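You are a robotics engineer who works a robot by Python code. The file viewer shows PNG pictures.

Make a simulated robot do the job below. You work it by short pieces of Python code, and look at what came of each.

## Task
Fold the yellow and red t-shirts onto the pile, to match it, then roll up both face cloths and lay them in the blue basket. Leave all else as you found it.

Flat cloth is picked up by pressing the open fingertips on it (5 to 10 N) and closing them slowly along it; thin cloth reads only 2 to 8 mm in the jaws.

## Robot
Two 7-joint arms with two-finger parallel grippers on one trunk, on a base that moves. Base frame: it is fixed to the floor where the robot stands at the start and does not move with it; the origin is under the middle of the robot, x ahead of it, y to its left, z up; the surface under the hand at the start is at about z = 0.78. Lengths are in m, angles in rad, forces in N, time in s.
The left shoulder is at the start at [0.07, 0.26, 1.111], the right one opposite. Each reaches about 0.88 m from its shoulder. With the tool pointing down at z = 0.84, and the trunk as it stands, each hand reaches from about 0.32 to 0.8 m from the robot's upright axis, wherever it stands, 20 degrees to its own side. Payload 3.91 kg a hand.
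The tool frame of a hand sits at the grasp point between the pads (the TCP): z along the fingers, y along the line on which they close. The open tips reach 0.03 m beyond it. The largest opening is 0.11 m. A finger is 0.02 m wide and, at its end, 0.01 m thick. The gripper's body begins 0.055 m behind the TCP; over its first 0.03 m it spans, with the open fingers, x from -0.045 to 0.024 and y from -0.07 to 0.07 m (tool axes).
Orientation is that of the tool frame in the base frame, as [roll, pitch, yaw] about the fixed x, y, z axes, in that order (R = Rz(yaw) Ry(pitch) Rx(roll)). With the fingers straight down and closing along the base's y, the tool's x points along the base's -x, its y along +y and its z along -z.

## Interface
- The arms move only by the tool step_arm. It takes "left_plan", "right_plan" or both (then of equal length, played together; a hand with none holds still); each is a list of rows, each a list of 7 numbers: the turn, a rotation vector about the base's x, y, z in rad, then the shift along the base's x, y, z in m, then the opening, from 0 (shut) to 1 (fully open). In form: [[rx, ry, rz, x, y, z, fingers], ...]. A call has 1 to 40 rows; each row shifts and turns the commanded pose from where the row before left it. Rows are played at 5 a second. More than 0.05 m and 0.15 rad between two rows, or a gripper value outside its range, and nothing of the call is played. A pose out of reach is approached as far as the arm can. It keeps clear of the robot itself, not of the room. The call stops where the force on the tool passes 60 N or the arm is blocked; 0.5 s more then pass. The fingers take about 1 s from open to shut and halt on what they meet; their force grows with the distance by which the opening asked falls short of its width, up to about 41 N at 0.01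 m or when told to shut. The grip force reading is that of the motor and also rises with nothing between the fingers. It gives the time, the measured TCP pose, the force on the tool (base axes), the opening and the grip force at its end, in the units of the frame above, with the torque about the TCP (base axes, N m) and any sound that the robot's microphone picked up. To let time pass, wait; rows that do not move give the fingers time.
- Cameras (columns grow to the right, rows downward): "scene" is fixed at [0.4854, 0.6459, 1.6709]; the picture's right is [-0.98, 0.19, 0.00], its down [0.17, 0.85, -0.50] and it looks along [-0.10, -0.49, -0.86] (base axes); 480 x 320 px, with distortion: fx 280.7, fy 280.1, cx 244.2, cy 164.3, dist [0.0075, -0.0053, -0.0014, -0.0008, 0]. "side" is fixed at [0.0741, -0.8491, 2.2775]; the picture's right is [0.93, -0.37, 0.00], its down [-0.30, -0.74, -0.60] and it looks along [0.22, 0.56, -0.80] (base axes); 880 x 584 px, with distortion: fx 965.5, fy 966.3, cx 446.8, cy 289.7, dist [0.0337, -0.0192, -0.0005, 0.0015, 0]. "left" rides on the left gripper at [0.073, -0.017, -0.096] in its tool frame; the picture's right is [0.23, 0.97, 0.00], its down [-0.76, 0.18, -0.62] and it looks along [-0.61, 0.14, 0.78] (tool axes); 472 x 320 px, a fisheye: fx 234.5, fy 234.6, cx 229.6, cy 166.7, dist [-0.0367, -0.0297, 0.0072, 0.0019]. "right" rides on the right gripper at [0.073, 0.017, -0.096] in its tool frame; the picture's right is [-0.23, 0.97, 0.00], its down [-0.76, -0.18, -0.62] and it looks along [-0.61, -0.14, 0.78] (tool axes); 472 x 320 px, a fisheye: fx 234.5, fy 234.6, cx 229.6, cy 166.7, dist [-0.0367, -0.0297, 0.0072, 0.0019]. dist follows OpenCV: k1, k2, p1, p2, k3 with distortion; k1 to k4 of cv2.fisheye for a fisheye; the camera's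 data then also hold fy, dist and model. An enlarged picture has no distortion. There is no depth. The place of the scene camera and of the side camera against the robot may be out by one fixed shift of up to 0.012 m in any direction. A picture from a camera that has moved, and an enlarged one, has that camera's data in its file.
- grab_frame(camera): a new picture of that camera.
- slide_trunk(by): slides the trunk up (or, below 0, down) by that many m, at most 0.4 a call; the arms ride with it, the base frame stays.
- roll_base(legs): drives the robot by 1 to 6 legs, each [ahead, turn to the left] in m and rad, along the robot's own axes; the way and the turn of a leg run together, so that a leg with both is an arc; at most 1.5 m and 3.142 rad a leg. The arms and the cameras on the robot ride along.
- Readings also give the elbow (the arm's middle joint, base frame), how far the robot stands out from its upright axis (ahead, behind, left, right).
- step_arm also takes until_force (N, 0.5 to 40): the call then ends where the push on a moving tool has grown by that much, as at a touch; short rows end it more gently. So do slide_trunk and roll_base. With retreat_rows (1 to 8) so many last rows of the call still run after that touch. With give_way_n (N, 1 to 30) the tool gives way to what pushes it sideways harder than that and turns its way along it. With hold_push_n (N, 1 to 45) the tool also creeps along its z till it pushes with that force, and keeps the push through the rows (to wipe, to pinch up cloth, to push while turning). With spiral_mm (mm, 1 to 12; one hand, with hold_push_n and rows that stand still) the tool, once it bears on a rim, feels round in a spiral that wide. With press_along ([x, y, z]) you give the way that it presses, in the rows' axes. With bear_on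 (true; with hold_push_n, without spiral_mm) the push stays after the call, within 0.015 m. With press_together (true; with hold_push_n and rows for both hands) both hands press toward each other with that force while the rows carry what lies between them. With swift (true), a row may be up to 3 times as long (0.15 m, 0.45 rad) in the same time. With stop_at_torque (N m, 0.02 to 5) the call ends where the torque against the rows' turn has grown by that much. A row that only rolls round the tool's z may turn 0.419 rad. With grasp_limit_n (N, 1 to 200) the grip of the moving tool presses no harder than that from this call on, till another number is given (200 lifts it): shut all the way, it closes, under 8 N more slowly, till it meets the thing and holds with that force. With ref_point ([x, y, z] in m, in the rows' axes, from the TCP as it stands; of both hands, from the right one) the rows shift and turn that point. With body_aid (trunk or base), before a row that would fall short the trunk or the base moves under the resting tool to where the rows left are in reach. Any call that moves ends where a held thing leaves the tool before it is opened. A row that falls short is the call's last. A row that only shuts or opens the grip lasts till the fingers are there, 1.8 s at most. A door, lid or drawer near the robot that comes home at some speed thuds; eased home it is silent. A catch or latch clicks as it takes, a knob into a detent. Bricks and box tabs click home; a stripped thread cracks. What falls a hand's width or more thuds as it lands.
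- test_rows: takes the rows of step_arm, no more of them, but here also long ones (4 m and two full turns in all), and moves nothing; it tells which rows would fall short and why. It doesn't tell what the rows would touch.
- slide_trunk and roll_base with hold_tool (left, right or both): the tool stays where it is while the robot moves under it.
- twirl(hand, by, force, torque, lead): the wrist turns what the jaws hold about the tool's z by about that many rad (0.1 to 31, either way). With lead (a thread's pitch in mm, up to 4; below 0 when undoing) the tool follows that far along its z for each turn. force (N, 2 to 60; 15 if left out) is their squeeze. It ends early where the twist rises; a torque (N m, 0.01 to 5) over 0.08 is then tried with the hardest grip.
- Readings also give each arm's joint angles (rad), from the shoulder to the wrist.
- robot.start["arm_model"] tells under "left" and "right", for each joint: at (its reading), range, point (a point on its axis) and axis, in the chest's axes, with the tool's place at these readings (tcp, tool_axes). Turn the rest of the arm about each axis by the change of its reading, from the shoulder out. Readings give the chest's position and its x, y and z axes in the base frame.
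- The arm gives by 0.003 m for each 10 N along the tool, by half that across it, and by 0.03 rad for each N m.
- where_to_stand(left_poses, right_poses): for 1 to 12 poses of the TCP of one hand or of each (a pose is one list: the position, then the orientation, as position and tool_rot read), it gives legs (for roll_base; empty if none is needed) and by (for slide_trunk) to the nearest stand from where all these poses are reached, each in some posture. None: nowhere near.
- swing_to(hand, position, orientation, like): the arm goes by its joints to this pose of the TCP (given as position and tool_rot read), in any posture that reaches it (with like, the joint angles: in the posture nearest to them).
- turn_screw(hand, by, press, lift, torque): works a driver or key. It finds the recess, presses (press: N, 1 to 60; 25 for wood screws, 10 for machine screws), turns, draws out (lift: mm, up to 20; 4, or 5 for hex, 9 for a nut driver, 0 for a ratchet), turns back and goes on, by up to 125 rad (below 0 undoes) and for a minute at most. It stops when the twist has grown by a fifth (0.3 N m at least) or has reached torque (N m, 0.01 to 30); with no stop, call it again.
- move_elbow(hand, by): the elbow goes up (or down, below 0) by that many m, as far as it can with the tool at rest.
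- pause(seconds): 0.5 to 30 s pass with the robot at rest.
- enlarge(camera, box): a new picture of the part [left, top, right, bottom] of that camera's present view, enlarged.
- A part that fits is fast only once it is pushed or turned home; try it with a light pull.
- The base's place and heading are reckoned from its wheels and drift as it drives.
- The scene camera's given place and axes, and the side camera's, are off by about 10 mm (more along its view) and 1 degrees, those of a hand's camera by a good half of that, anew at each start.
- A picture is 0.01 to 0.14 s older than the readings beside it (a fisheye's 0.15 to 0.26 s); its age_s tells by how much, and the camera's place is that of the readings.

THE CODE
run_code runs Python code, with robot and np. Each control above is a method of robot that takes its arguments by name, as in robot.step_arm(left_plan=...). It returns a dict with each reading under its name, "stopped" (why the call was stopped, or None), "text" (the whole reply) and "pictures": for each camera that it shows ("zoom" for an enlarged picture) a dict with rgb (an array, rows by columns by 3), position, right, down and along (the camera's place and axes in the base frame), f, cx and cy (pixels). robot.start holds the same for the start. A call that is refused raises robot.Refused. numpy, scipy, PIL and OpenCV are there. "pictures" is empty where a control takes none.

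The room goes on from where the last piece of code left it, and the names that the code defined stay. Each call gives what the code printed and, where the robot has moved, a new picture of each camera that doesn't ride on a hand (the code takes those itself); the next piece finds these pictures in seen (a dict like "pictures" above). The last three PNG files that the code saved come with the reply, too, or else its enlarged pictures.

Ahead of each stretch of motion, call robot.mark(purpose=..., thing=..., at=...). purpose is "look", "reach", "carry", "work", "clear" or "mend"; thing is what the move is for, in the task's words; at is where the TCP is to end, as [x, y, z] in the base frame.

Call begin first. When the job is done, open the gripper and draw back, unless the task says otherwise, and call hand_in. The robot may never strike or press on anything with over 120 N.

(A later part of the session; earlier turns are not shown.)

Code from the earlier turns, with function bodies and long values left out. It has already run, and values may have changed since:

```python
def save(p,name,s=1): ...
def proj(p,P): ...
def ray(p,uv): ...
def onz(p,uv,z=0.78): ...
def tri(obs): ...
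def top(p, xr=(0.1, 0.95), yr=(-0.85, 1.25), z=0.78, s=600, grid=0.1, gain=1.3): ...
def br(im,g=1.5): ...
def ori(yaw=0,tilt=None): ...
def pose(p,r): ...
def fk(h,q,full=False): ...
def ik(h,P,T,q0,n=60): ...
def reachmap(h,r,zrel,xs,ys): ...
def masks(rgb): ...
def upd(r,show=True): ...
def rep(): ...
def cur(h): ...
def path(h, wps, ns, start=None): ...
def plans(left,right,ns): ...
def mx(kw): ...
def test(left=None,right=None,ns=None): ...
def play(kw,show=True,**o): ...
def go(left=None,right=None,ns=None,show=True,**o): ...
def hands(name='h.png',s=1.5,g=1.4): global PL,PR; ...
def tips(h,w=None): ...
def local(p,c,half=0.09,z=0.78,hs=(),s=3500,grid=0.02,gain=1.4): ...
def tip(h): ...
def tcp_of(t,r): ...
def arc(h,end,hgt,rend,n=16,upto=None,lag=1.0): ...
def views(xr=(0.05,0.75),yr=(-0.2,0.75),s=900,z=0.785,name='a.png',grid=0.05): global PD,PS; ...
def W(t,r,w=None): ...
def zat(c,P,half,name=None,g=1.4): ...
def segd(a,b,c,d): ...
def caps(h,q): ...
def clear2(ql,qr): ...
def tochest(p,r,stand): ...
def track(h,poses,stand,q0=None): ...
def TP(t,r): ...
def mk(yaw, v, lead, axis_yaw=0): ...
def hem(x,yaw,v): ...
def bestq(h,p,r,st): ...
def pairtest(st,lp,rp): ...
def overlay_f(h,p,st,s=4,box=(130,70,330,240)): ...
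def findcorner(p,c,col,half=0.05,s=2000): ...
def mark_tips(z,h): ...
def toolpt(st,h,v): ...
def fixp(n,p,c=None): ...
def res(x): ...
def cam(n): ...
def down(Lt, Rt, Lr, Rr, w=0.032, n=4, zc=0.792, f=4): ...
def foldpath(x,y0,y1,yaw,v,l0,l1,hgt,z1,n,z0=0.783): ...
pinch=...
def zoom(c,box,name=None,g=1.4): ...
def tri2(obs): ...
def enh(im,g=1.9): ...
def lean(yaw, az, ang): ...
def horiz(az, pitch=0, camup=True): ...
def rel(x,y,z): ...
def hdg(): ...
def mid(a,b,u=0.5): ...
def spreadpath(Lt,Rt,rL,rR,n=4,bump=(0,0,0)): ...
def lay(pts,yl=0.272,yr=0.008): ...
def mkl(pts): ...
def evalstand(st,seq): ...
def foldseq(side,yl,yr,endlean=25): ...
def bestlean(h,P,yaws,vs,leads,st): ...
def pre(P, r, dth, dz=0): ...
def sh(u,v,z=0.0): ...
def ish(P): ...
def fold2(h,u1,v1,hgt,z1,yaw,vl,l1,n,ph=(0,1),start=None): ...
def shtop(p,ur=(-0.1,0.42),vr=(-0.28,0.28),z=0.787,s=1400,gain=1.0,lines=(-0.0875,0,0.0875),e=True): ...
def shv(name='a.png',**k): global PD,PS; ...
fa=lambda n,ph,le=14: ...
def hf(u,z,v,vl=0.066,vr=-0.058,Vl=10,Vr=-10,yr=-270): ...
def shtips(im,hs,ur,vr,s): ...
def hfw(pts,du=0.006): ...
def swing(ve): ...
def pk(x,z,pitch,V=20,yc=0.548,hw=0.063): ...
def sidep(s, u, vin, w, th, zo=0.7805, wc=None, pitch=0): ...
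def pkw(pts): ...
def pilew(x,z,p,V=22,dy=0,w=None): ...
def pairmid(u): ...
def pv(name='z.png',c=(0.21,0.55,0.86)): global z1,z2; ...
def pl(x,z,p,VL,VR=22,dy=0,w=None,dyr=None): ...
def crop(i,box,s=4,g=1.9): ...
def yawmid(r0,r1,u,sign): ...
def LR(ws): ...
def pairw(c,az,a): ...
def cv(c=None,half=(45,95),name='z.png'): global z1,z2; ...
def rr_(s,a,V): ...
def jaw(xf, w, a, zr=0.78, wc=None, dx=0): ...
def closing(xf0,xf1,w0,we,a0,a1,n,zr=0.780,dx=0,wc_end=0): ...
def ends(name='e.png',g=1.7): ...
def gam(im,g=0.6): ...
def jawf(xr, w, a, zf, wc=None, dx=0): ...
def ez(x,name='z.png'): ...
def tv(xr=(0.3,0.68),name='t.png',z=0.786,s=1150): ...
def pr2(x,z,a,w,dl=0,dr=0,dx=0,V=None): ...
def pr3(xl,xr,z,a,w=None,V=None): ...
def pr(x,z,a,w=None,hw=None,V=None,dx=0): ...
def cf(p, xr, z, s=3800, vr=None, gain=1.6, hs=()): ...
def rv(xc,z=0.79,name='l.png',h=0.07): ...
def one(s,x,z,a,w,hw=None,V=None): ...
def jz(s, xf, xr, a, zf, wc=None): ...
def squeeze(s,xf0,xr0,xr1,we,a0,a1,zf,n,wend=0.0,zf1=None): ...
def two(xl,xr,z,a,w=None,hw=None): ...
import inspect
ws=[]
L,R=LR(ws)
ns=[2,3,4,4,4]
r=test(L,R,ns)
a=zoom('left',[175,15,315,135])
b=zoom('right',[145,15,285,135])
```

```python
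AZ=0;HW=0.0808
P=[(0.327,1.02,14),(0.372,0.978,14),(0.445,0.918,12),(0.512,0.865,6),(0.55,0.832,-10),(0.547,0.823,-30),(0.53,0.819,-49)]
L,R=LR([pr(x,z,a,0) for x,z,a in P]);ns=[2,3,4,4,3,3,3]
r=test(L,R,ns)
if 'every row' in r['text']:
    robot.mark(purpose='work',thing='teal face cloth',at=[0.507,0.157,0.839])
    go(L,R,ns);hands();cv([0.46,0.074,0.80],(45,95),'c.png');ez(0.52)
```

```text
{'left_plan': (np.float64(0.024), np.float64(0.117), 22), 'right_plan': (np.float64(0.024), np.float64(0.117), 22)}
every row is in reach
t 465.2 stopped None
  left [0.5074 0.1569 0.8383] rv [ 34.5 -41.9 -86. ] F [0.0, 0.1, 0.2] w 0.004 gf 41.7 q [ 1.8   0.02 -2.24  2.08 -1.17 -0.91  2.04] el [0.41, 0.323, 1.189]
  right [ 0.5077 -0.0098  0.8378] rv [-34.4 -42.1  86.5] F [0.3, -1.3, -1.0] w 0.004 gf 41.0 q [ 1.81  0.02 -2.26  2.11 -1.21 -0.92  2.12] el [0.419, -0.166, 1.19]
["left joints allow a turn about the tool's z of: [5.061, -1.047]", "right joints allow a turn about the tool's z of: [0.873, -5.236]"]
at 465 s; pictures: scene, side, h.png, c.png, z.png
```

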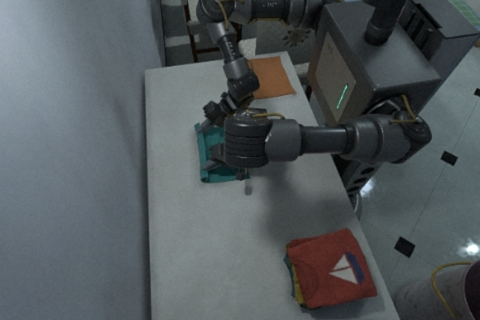

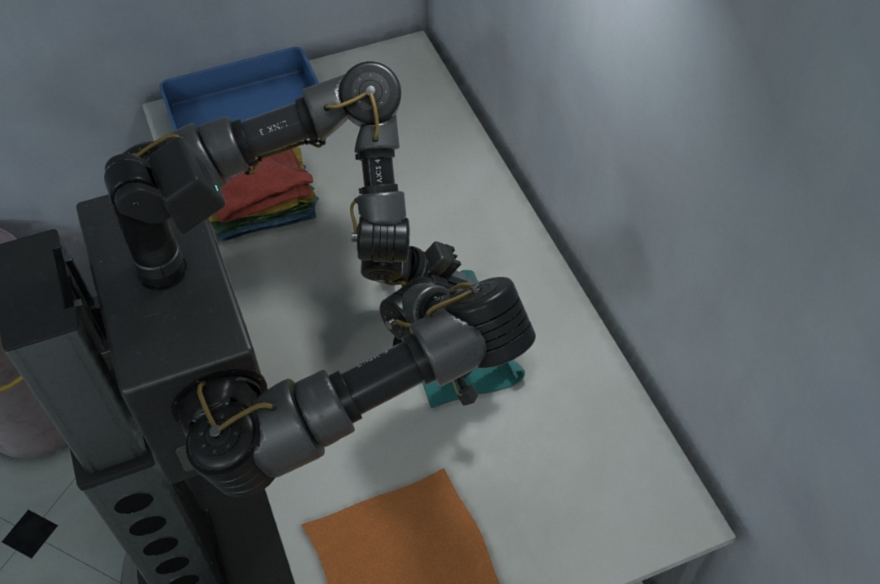

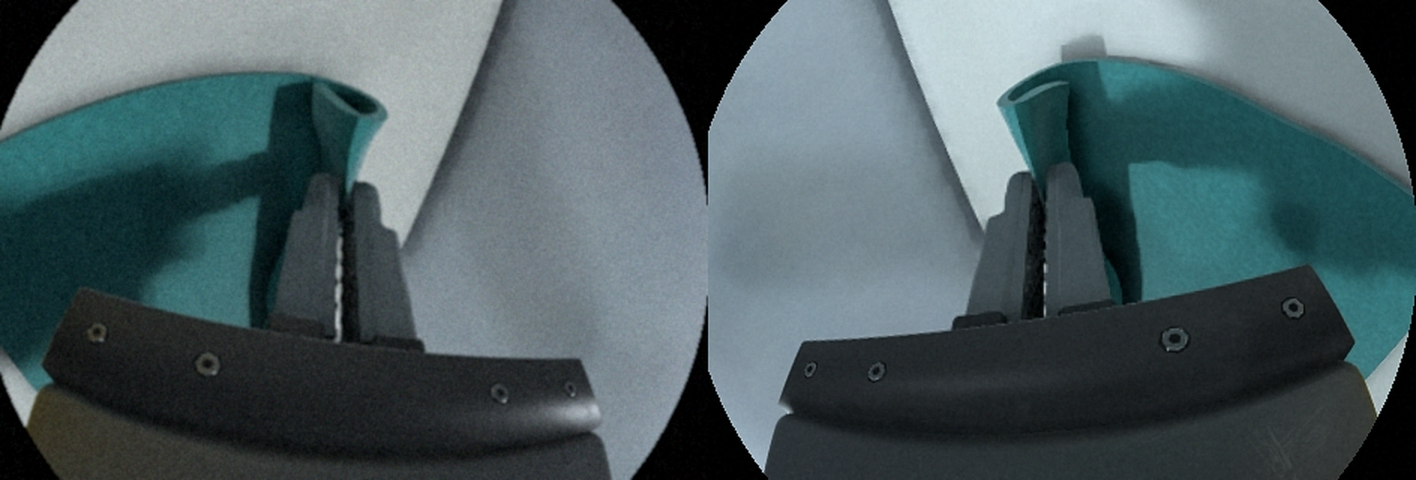

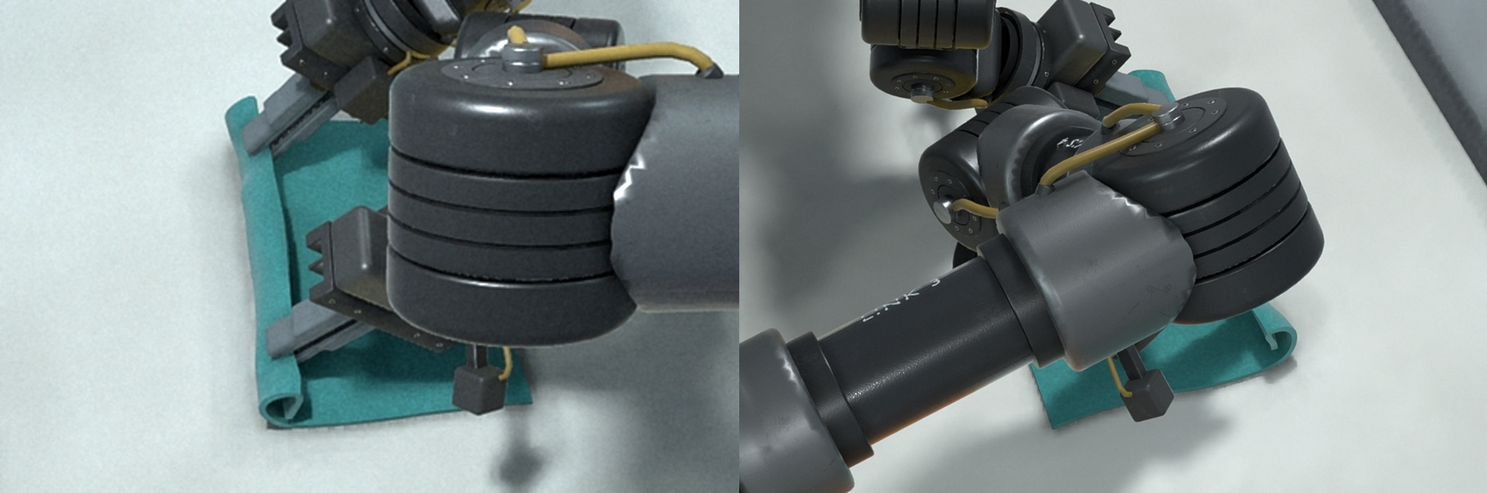

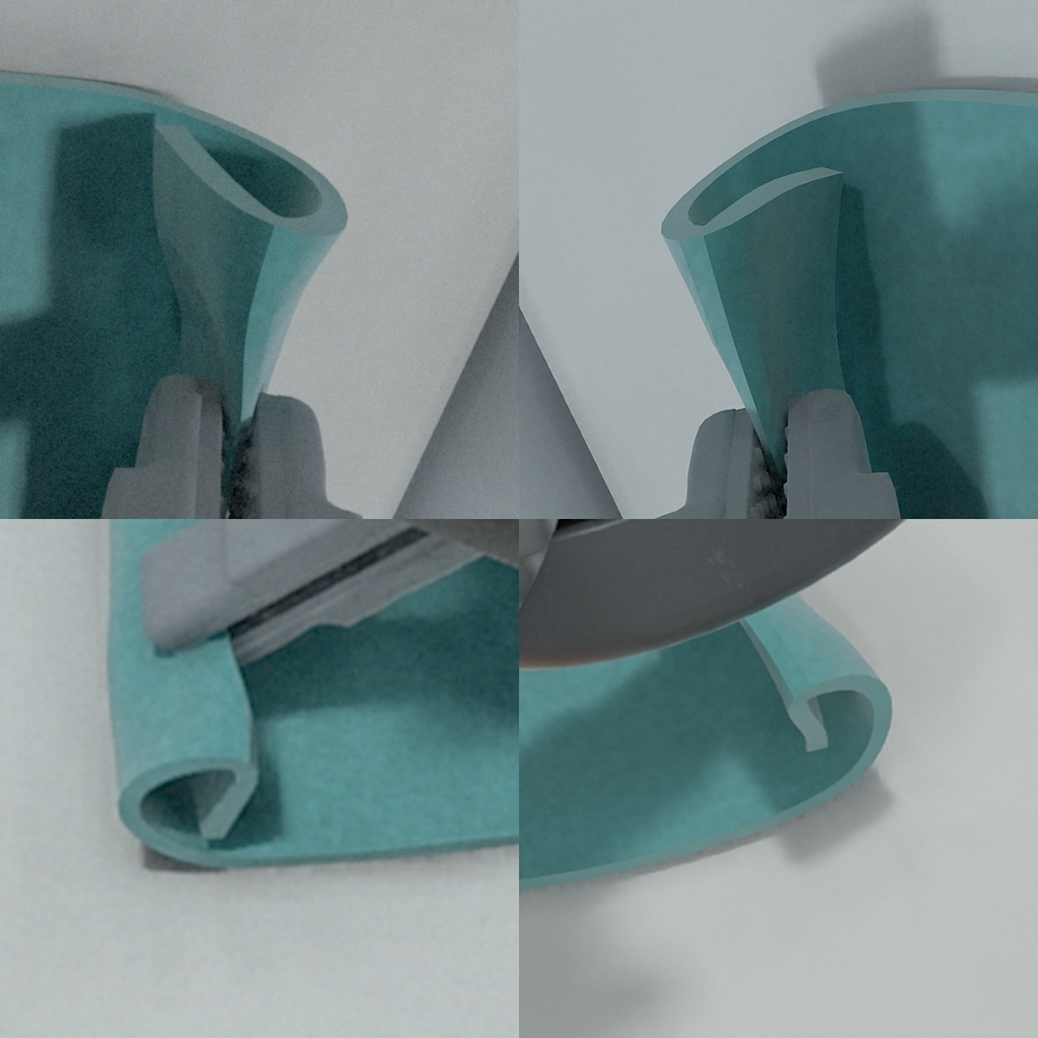

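```python
P=[(0.528,0.808,-50),(0.517,0.802,-51),(0.504,0.799,-51)]
L,R=LR([pr(x,z,a,0) for x,z,a in P]);ns=[2,2,2]
r=test(L,R,ns)
if 'every row' in r['text']:
    robot.mark(purpose='work',thing='teal face cloth',at=[0.481,0.157,0.818])
    go(L,R,ns);hands();cv([0.48,0.074,0.80],(40,85),'c.png');ez(0.51)
```

```text
{'left_plan': (np.float64(0.0072), np.float64(0.012), 6), 'right_plan': (np.float64(0.0072), np.float64(0.012), 6)}
every row is in reach
t 467.1 stopped None
  left [0.4808 0.1581 0.8185] rv [ 36.4 -44.1 -85.5] F [-0.1, 0.0, 0.5] w 0.004 gf 41.7 q [ 1.76 -0.12 -2.35  2.13 -1.35 -1.01  2.39] el [0.408, 0.272, 1.169]
  right [ 0.4806 -0.0089  0.8185] rv [-36.4 -43.8  85.5] F [0.5, -0.8, -1.0] w 0.004 gf 40.9 q [ 1.78 -0.17 -2.41  2.15 -1.37 -0.98  2.51] el [0.411, -0.098, 1.176]
["left joints allow a turn about the tool's z of: [1.571, -0.524]", "right joints allow a turn about the tool's z of: [0.524, -5.411]"]
at 467 s; pictures: scene, side, h.png, c.png, z.png
```

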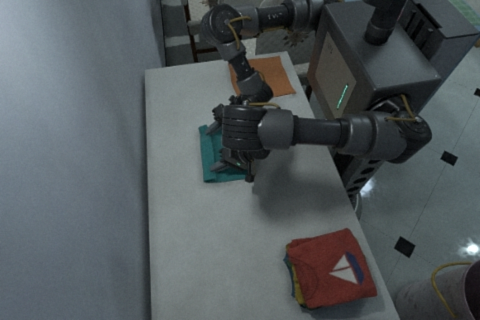

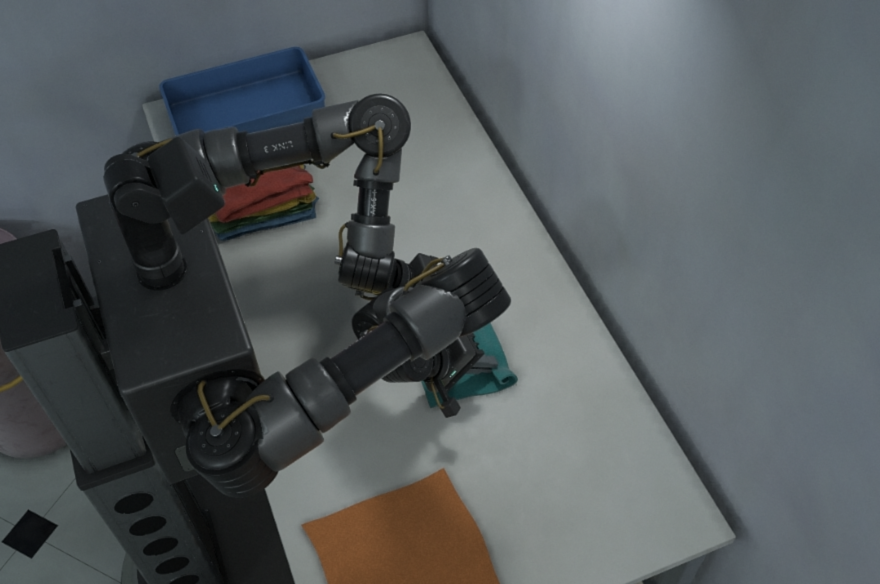

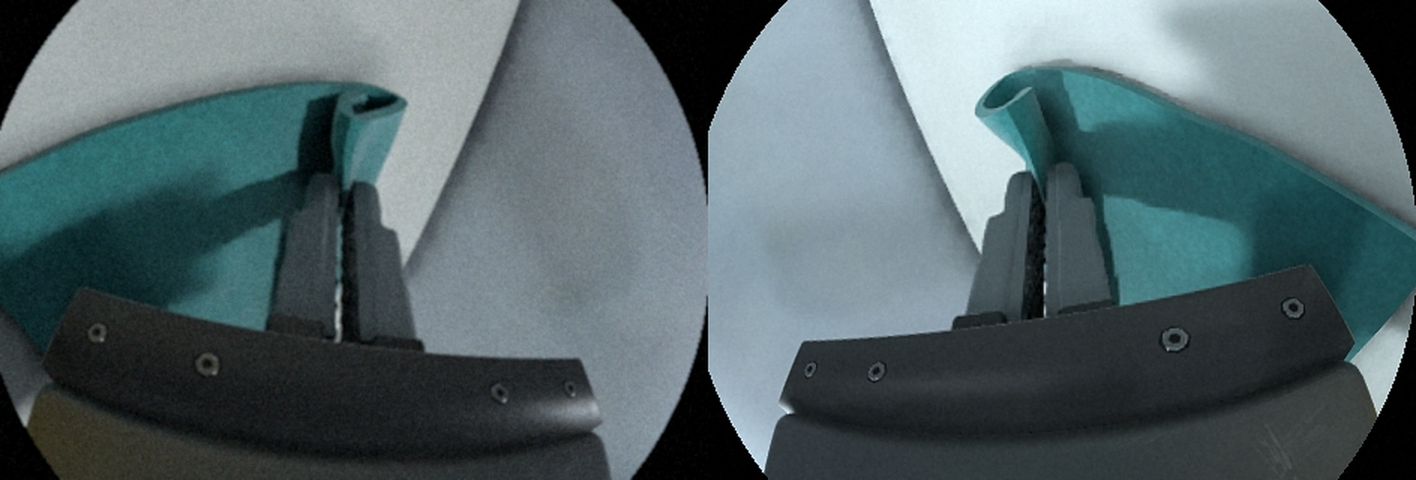

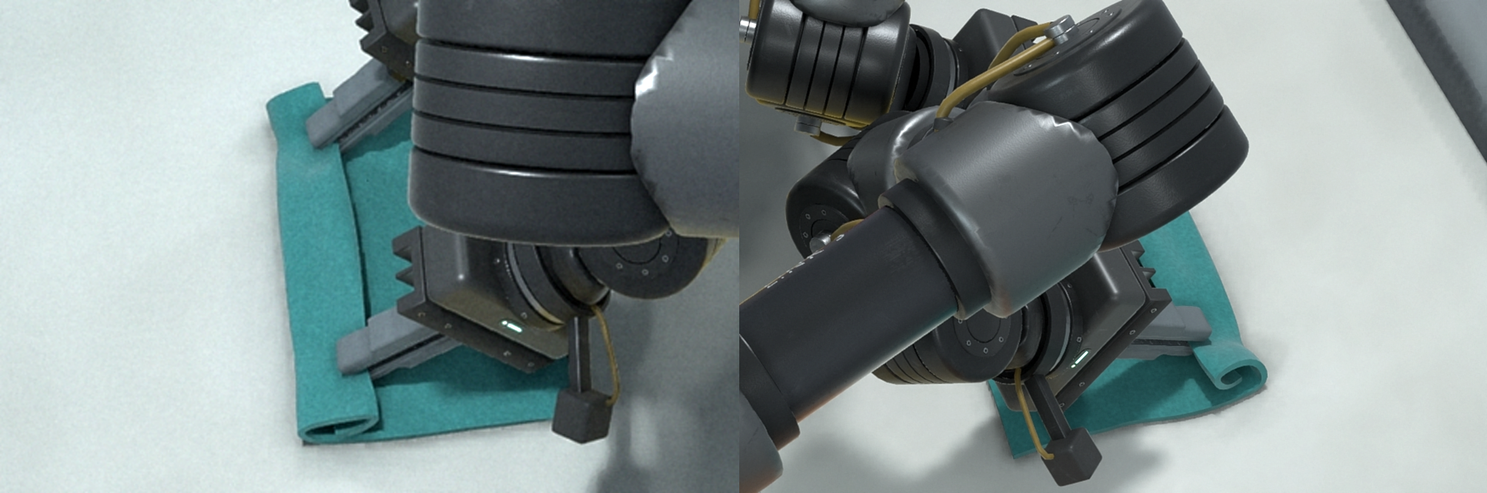

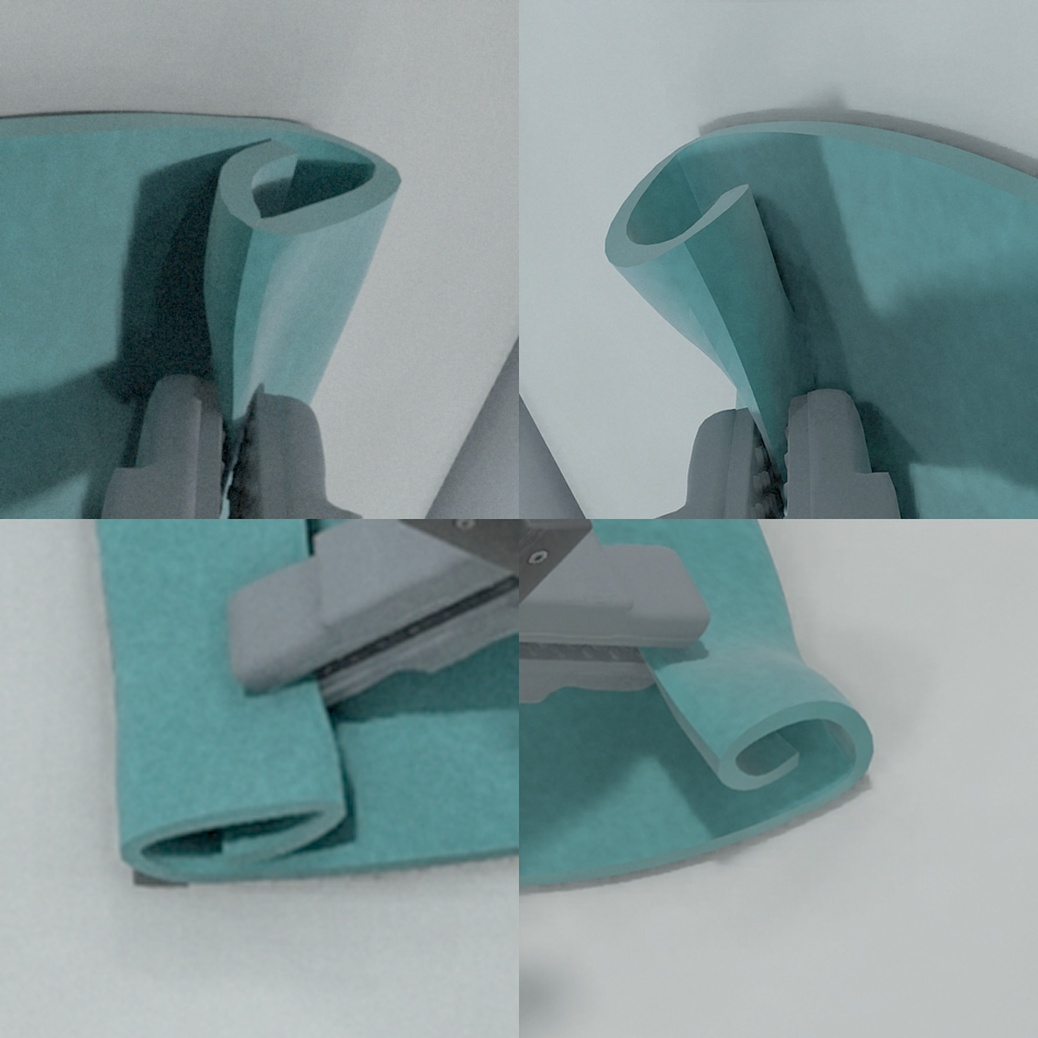

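```python
P=[(0.503,0.8015,-51,0.014),(0.490,0.803,-50,0.016),(0.487,0.818,-40,0.022),(0.51,0.828,-12,0.03),(0.528,0.822,10,0.03)]
L,R=LR([pr(x,z,a,w,hw=0.08) for x,z,a,w in P]);ns=[2,2,2,4,3]
r=test(L,R,ns)
if 'every row' in r['text']:
    robot.mark(purpose='reach',thing='teal face cloth',at=[0.533,0.154,0.852])
    go(L,R,ns);hands();rv(0.51,0.792);ez(0.51)
```

```text
{'left_plan': (np.float64(0.0122), np.float64(0.128), 13), 'right_plan': (np.float64(0.0122), np.float64(0.128), 13)}
every row is in reach
t 470.2 stopped None
  left [0.5379 0.1539 0.8504] rv [ -7.7   8.2 -89.9] F [-0.3, 0.9, 0.1] w 0.0297 gf 0.1 q [ 1.81 -0.01 -2.15  1.22 -1.17  0.58  1.2 ] el [0.409, 0.309, 1.193]
  right [ 0.5333 -0.0064  0.8512] rv [ 7.8  8.2 89.8] F [-0.3, 0.2, 0.2] w 0.0299 gf 0.0 q [ 1.85  0.03 -2.2   1.32 -1.09  0.59  1.3 ] el [0.416, -0.169, 1.206]
["left joints allow a turn about the tool's z of: [4.538, -1.92]", "right joints allow a turn about the tool's z of: [1.745, -4.538]"]
at 470 s; pictures: scene, side, h.png, l.png, z.png
```

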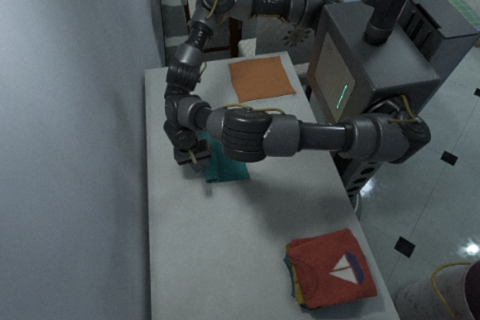

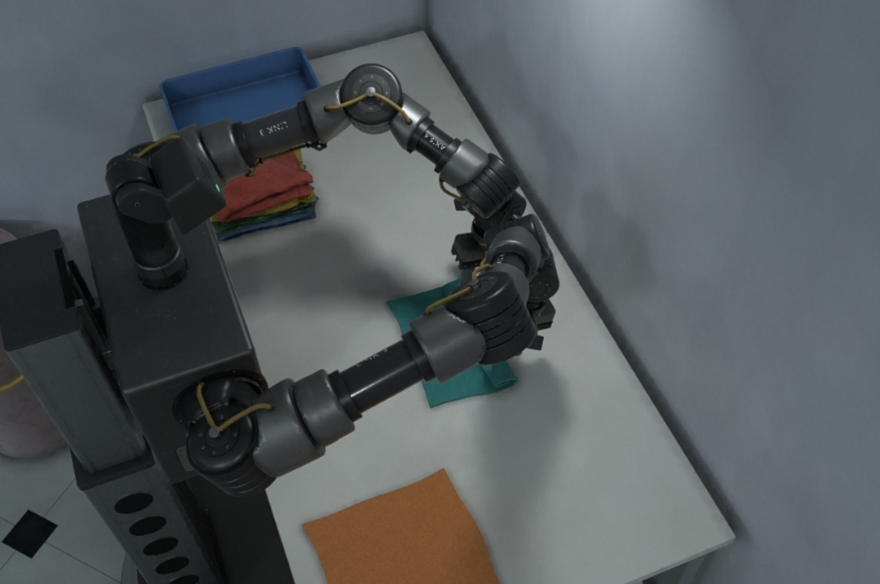

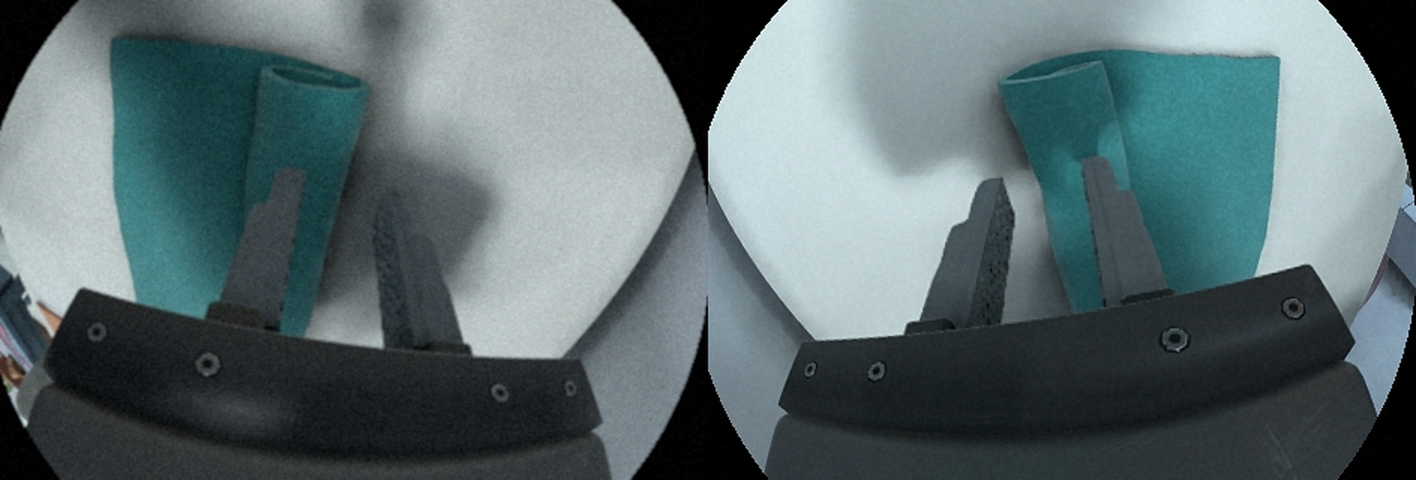

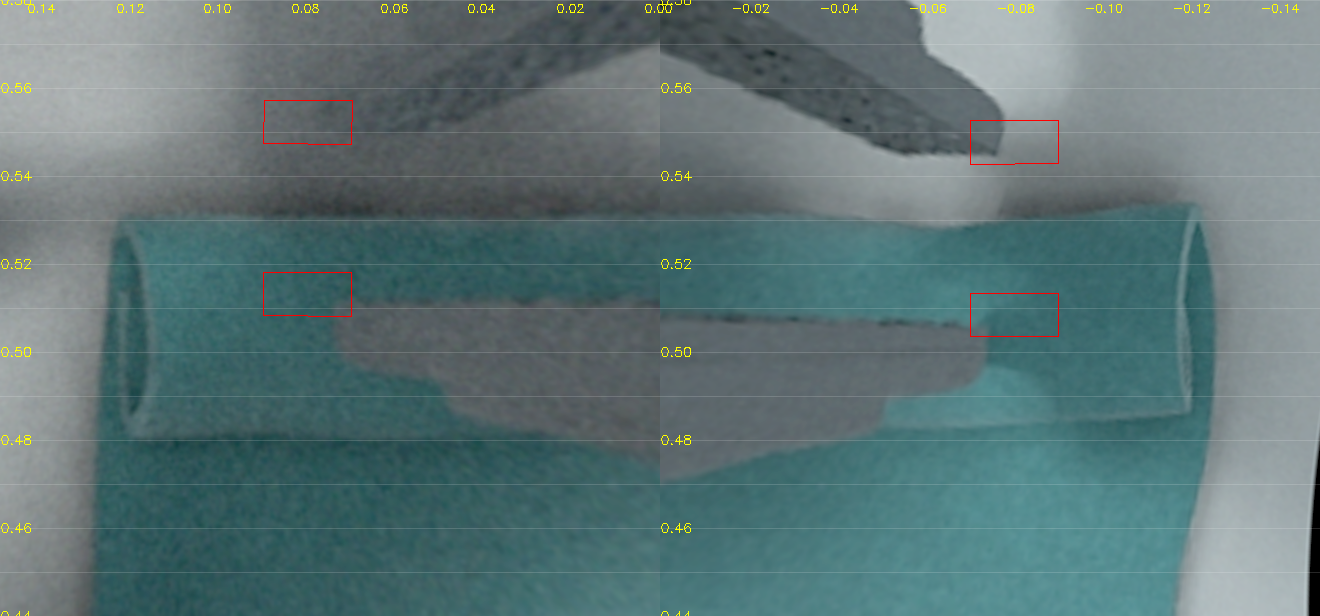

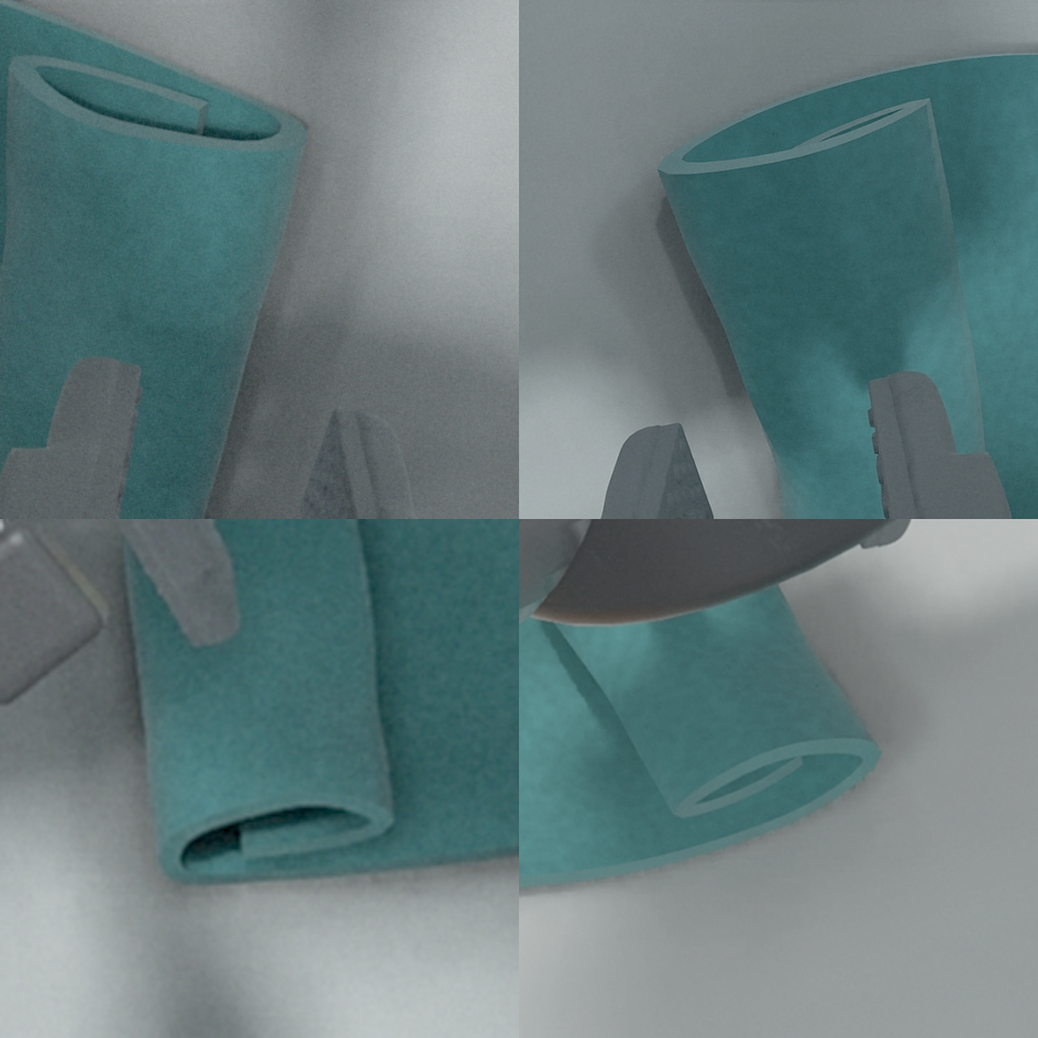

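```python
HW=0.08
Lw=[jz(1,0.474,0.538,4,0.808),jz(1,0.474,0.536,3,0.788)]
Rw=[jz(-1,0.476,0.537,4,0.808),jz(-1,0.476,0.535,3,0.788)]
Lw+=squeeze(1,0.474,0.536,0.532,0.022,3,5,0.788,7,wend=0.022);Rw+=squeeze(-1,0.476,0.535,0.532,0.022,3,5,0.788,7,wend=0.022)
ns=[3,3]+[1]*7
r=test(Lw,Rw,ns)
if 'every row' in r['text']:
    robot.mark(purpose='work',thing='teal face cloth',at=[0.524,0.154,0.817])
    go(Lw,Rw,ns);hands();rv(0.50,0.795);ez(0.515)
```

```text
{'left_plan': (np.float64(0.0147), np.float64(0.036), 13), 'right_plan': (np.float64(0.0125), np.float64(0.036), 13)}
every row is in reach
t 473.2 stopped None
  left [0.5237 0.1539 0.8168] rv [ -3.7   3.5 -89.8] F [0.0, 0.9, 0.5] w 0.0221 gf 0.3 q [ 1.77  0.05 -2.11  1.39 -1.1   0.36  1.33] el [0.412, 0.333, 1.178]
  right [ 0.5239 -0.0062  0.8168] rv [ 4.3  3.7 90.1] F [0.6, 0.1, 0.8] w 0.02 gf 0.4 q [ 1.8   0.08 -2.18  1.45 -1.01  0.39  1.4 ] el [0.42, -0.185, 1.19]
["left joints allow a turn about the tool's z of: [4.538, -1.745]", "right joints allow a turn about the tool's z of: [1.745, -4.538]"]
at 473 s; pictures: scene, side, h.png, l.png, z.png
```

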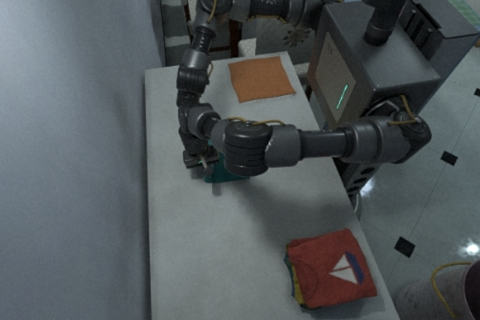

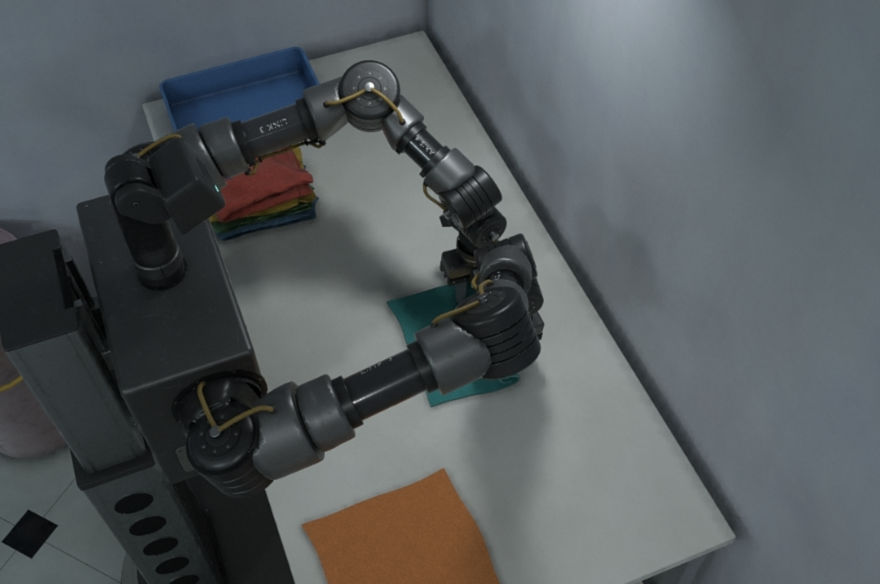

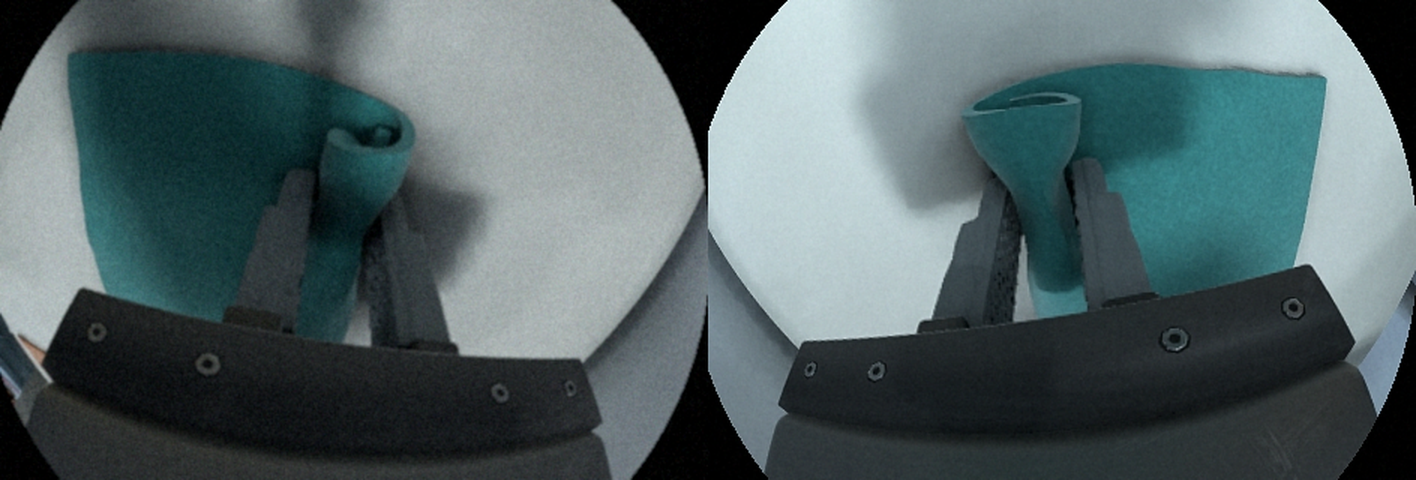

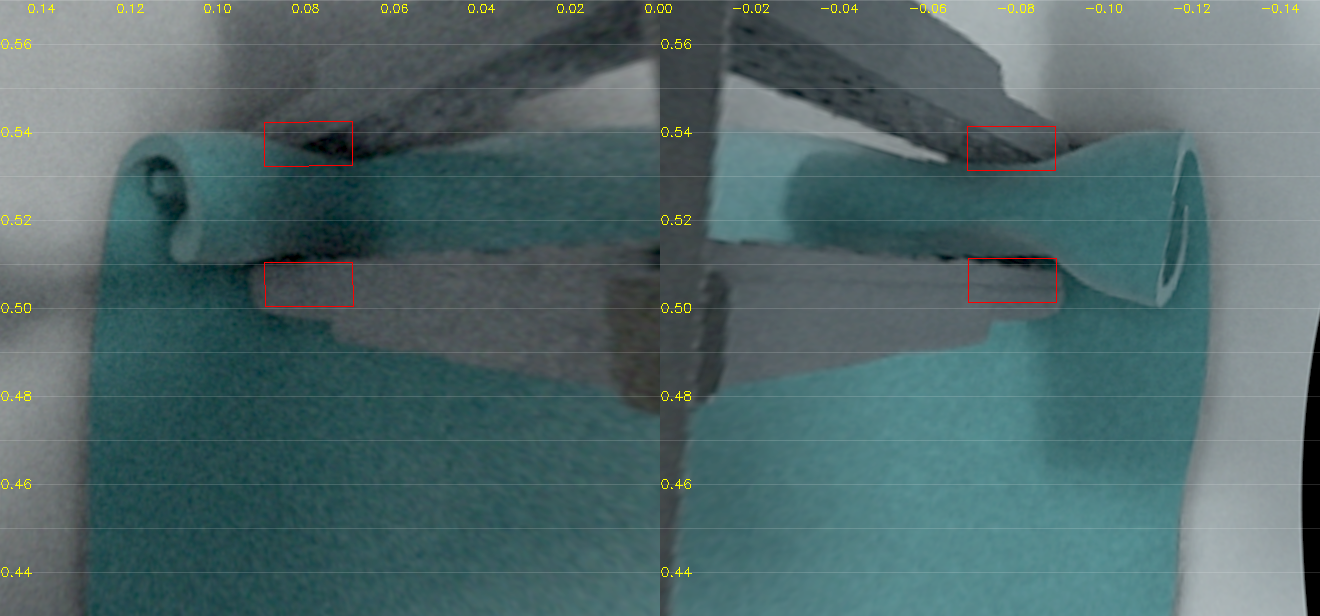

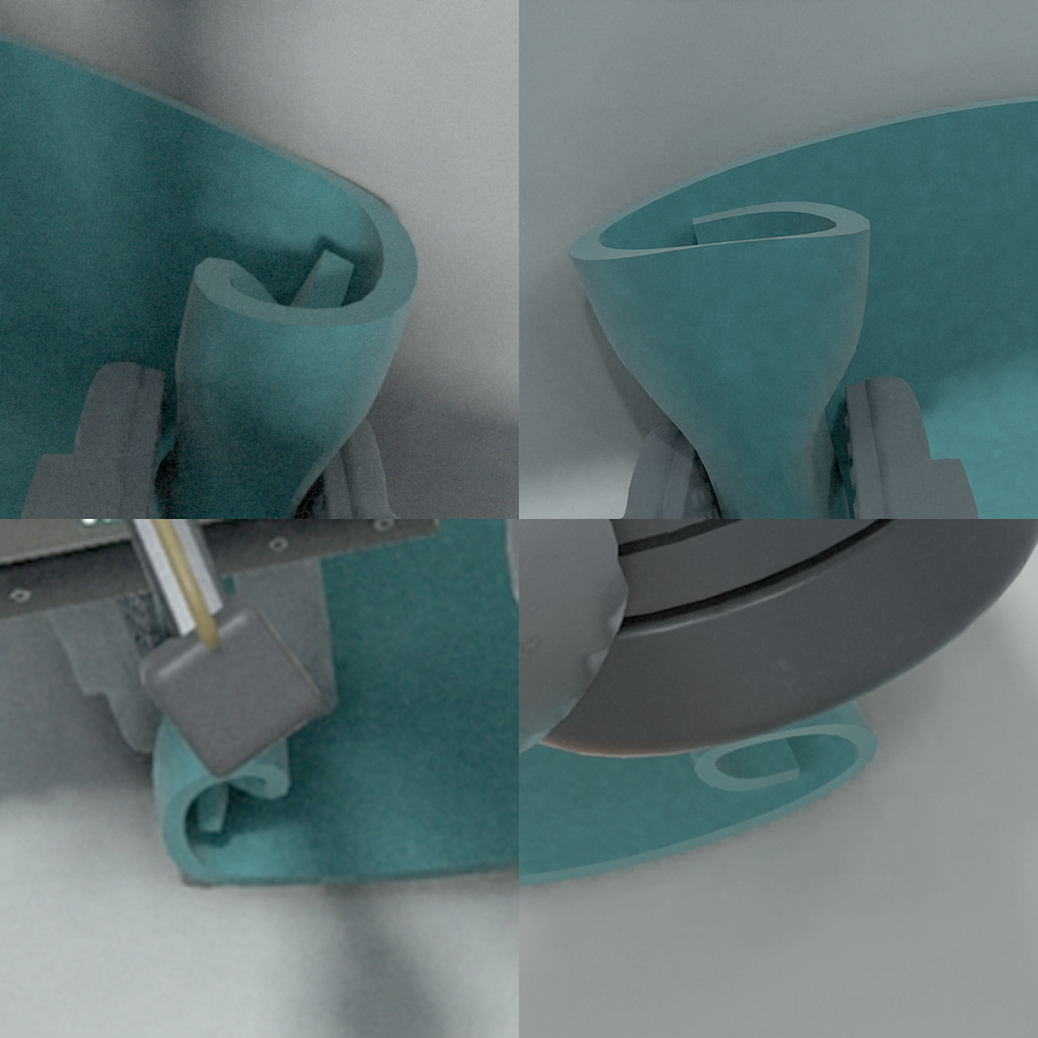

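```python
def cor(xc,w,a,wc=None,zc=0.7885,hw=None):
    t=np.radians(-a);return pr(xc+(w/2+0.01)*np.cos(t),zc+(w/2+0.01)*max(0,np.sin(t)),a,w if wc is None else wc,hw=hw)
ws=[cor(0.502,0.018,-7),cor(0.504,0.014,-19),cor(0.506,0.010,-30),cor(0.507,0.008,-40,0.004,0.789),cor(0.506,0.008,-50,0.004,0.789)]
L,R=LR(ws);ns=[2,2,2,2,2]
r=test(L,R,ns)
if 'every row' in r['text']:
    robot.mark(purpose='work',thing='teal face cloth',at=[0.492,0.156,0.819])
    go(L,R,ns);hands();cv([0.48,0.074,0.80],(40,85),'c.png');ez(0.51)
```

```text
{'left_plan': (np.float64(0.0039), np.float64(0.105), 10), 'right_plan': (np.float64(0.004), np.float64(0.105), 10)}
every row is in reach
t 475.7 stopped None
  left [0.4924 0.157  0.8192] rv [ 35.2 -42.9 -86.1] F [-0.3, -0.4, 0.6] w 0.0079 gf 18.3 q [ 1.75 -0.03 -2.28  2.1  -1.26 -0.99  2.17] el [0.412, 0.305, 1.167]
  right [ 0.4918 -0.0077  0.8192] rv [-35.5 -42.9  85.5] F [1.0, -0.5, -0.9] w 0.0065 gf 22.7 q [ 1.76 -0.07 -2.32  2.12 -1.33 -0.97  2.33] el [0.419, -0.132, 1.17]
["left joints allow a turn about the tool's z of: [5.236, -0.873]", "right joints allow a turn about the tool's z of: [0.698, -5.411]"]
at 476 s; pictures: scene, side, h.png, c.png, z.png
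```

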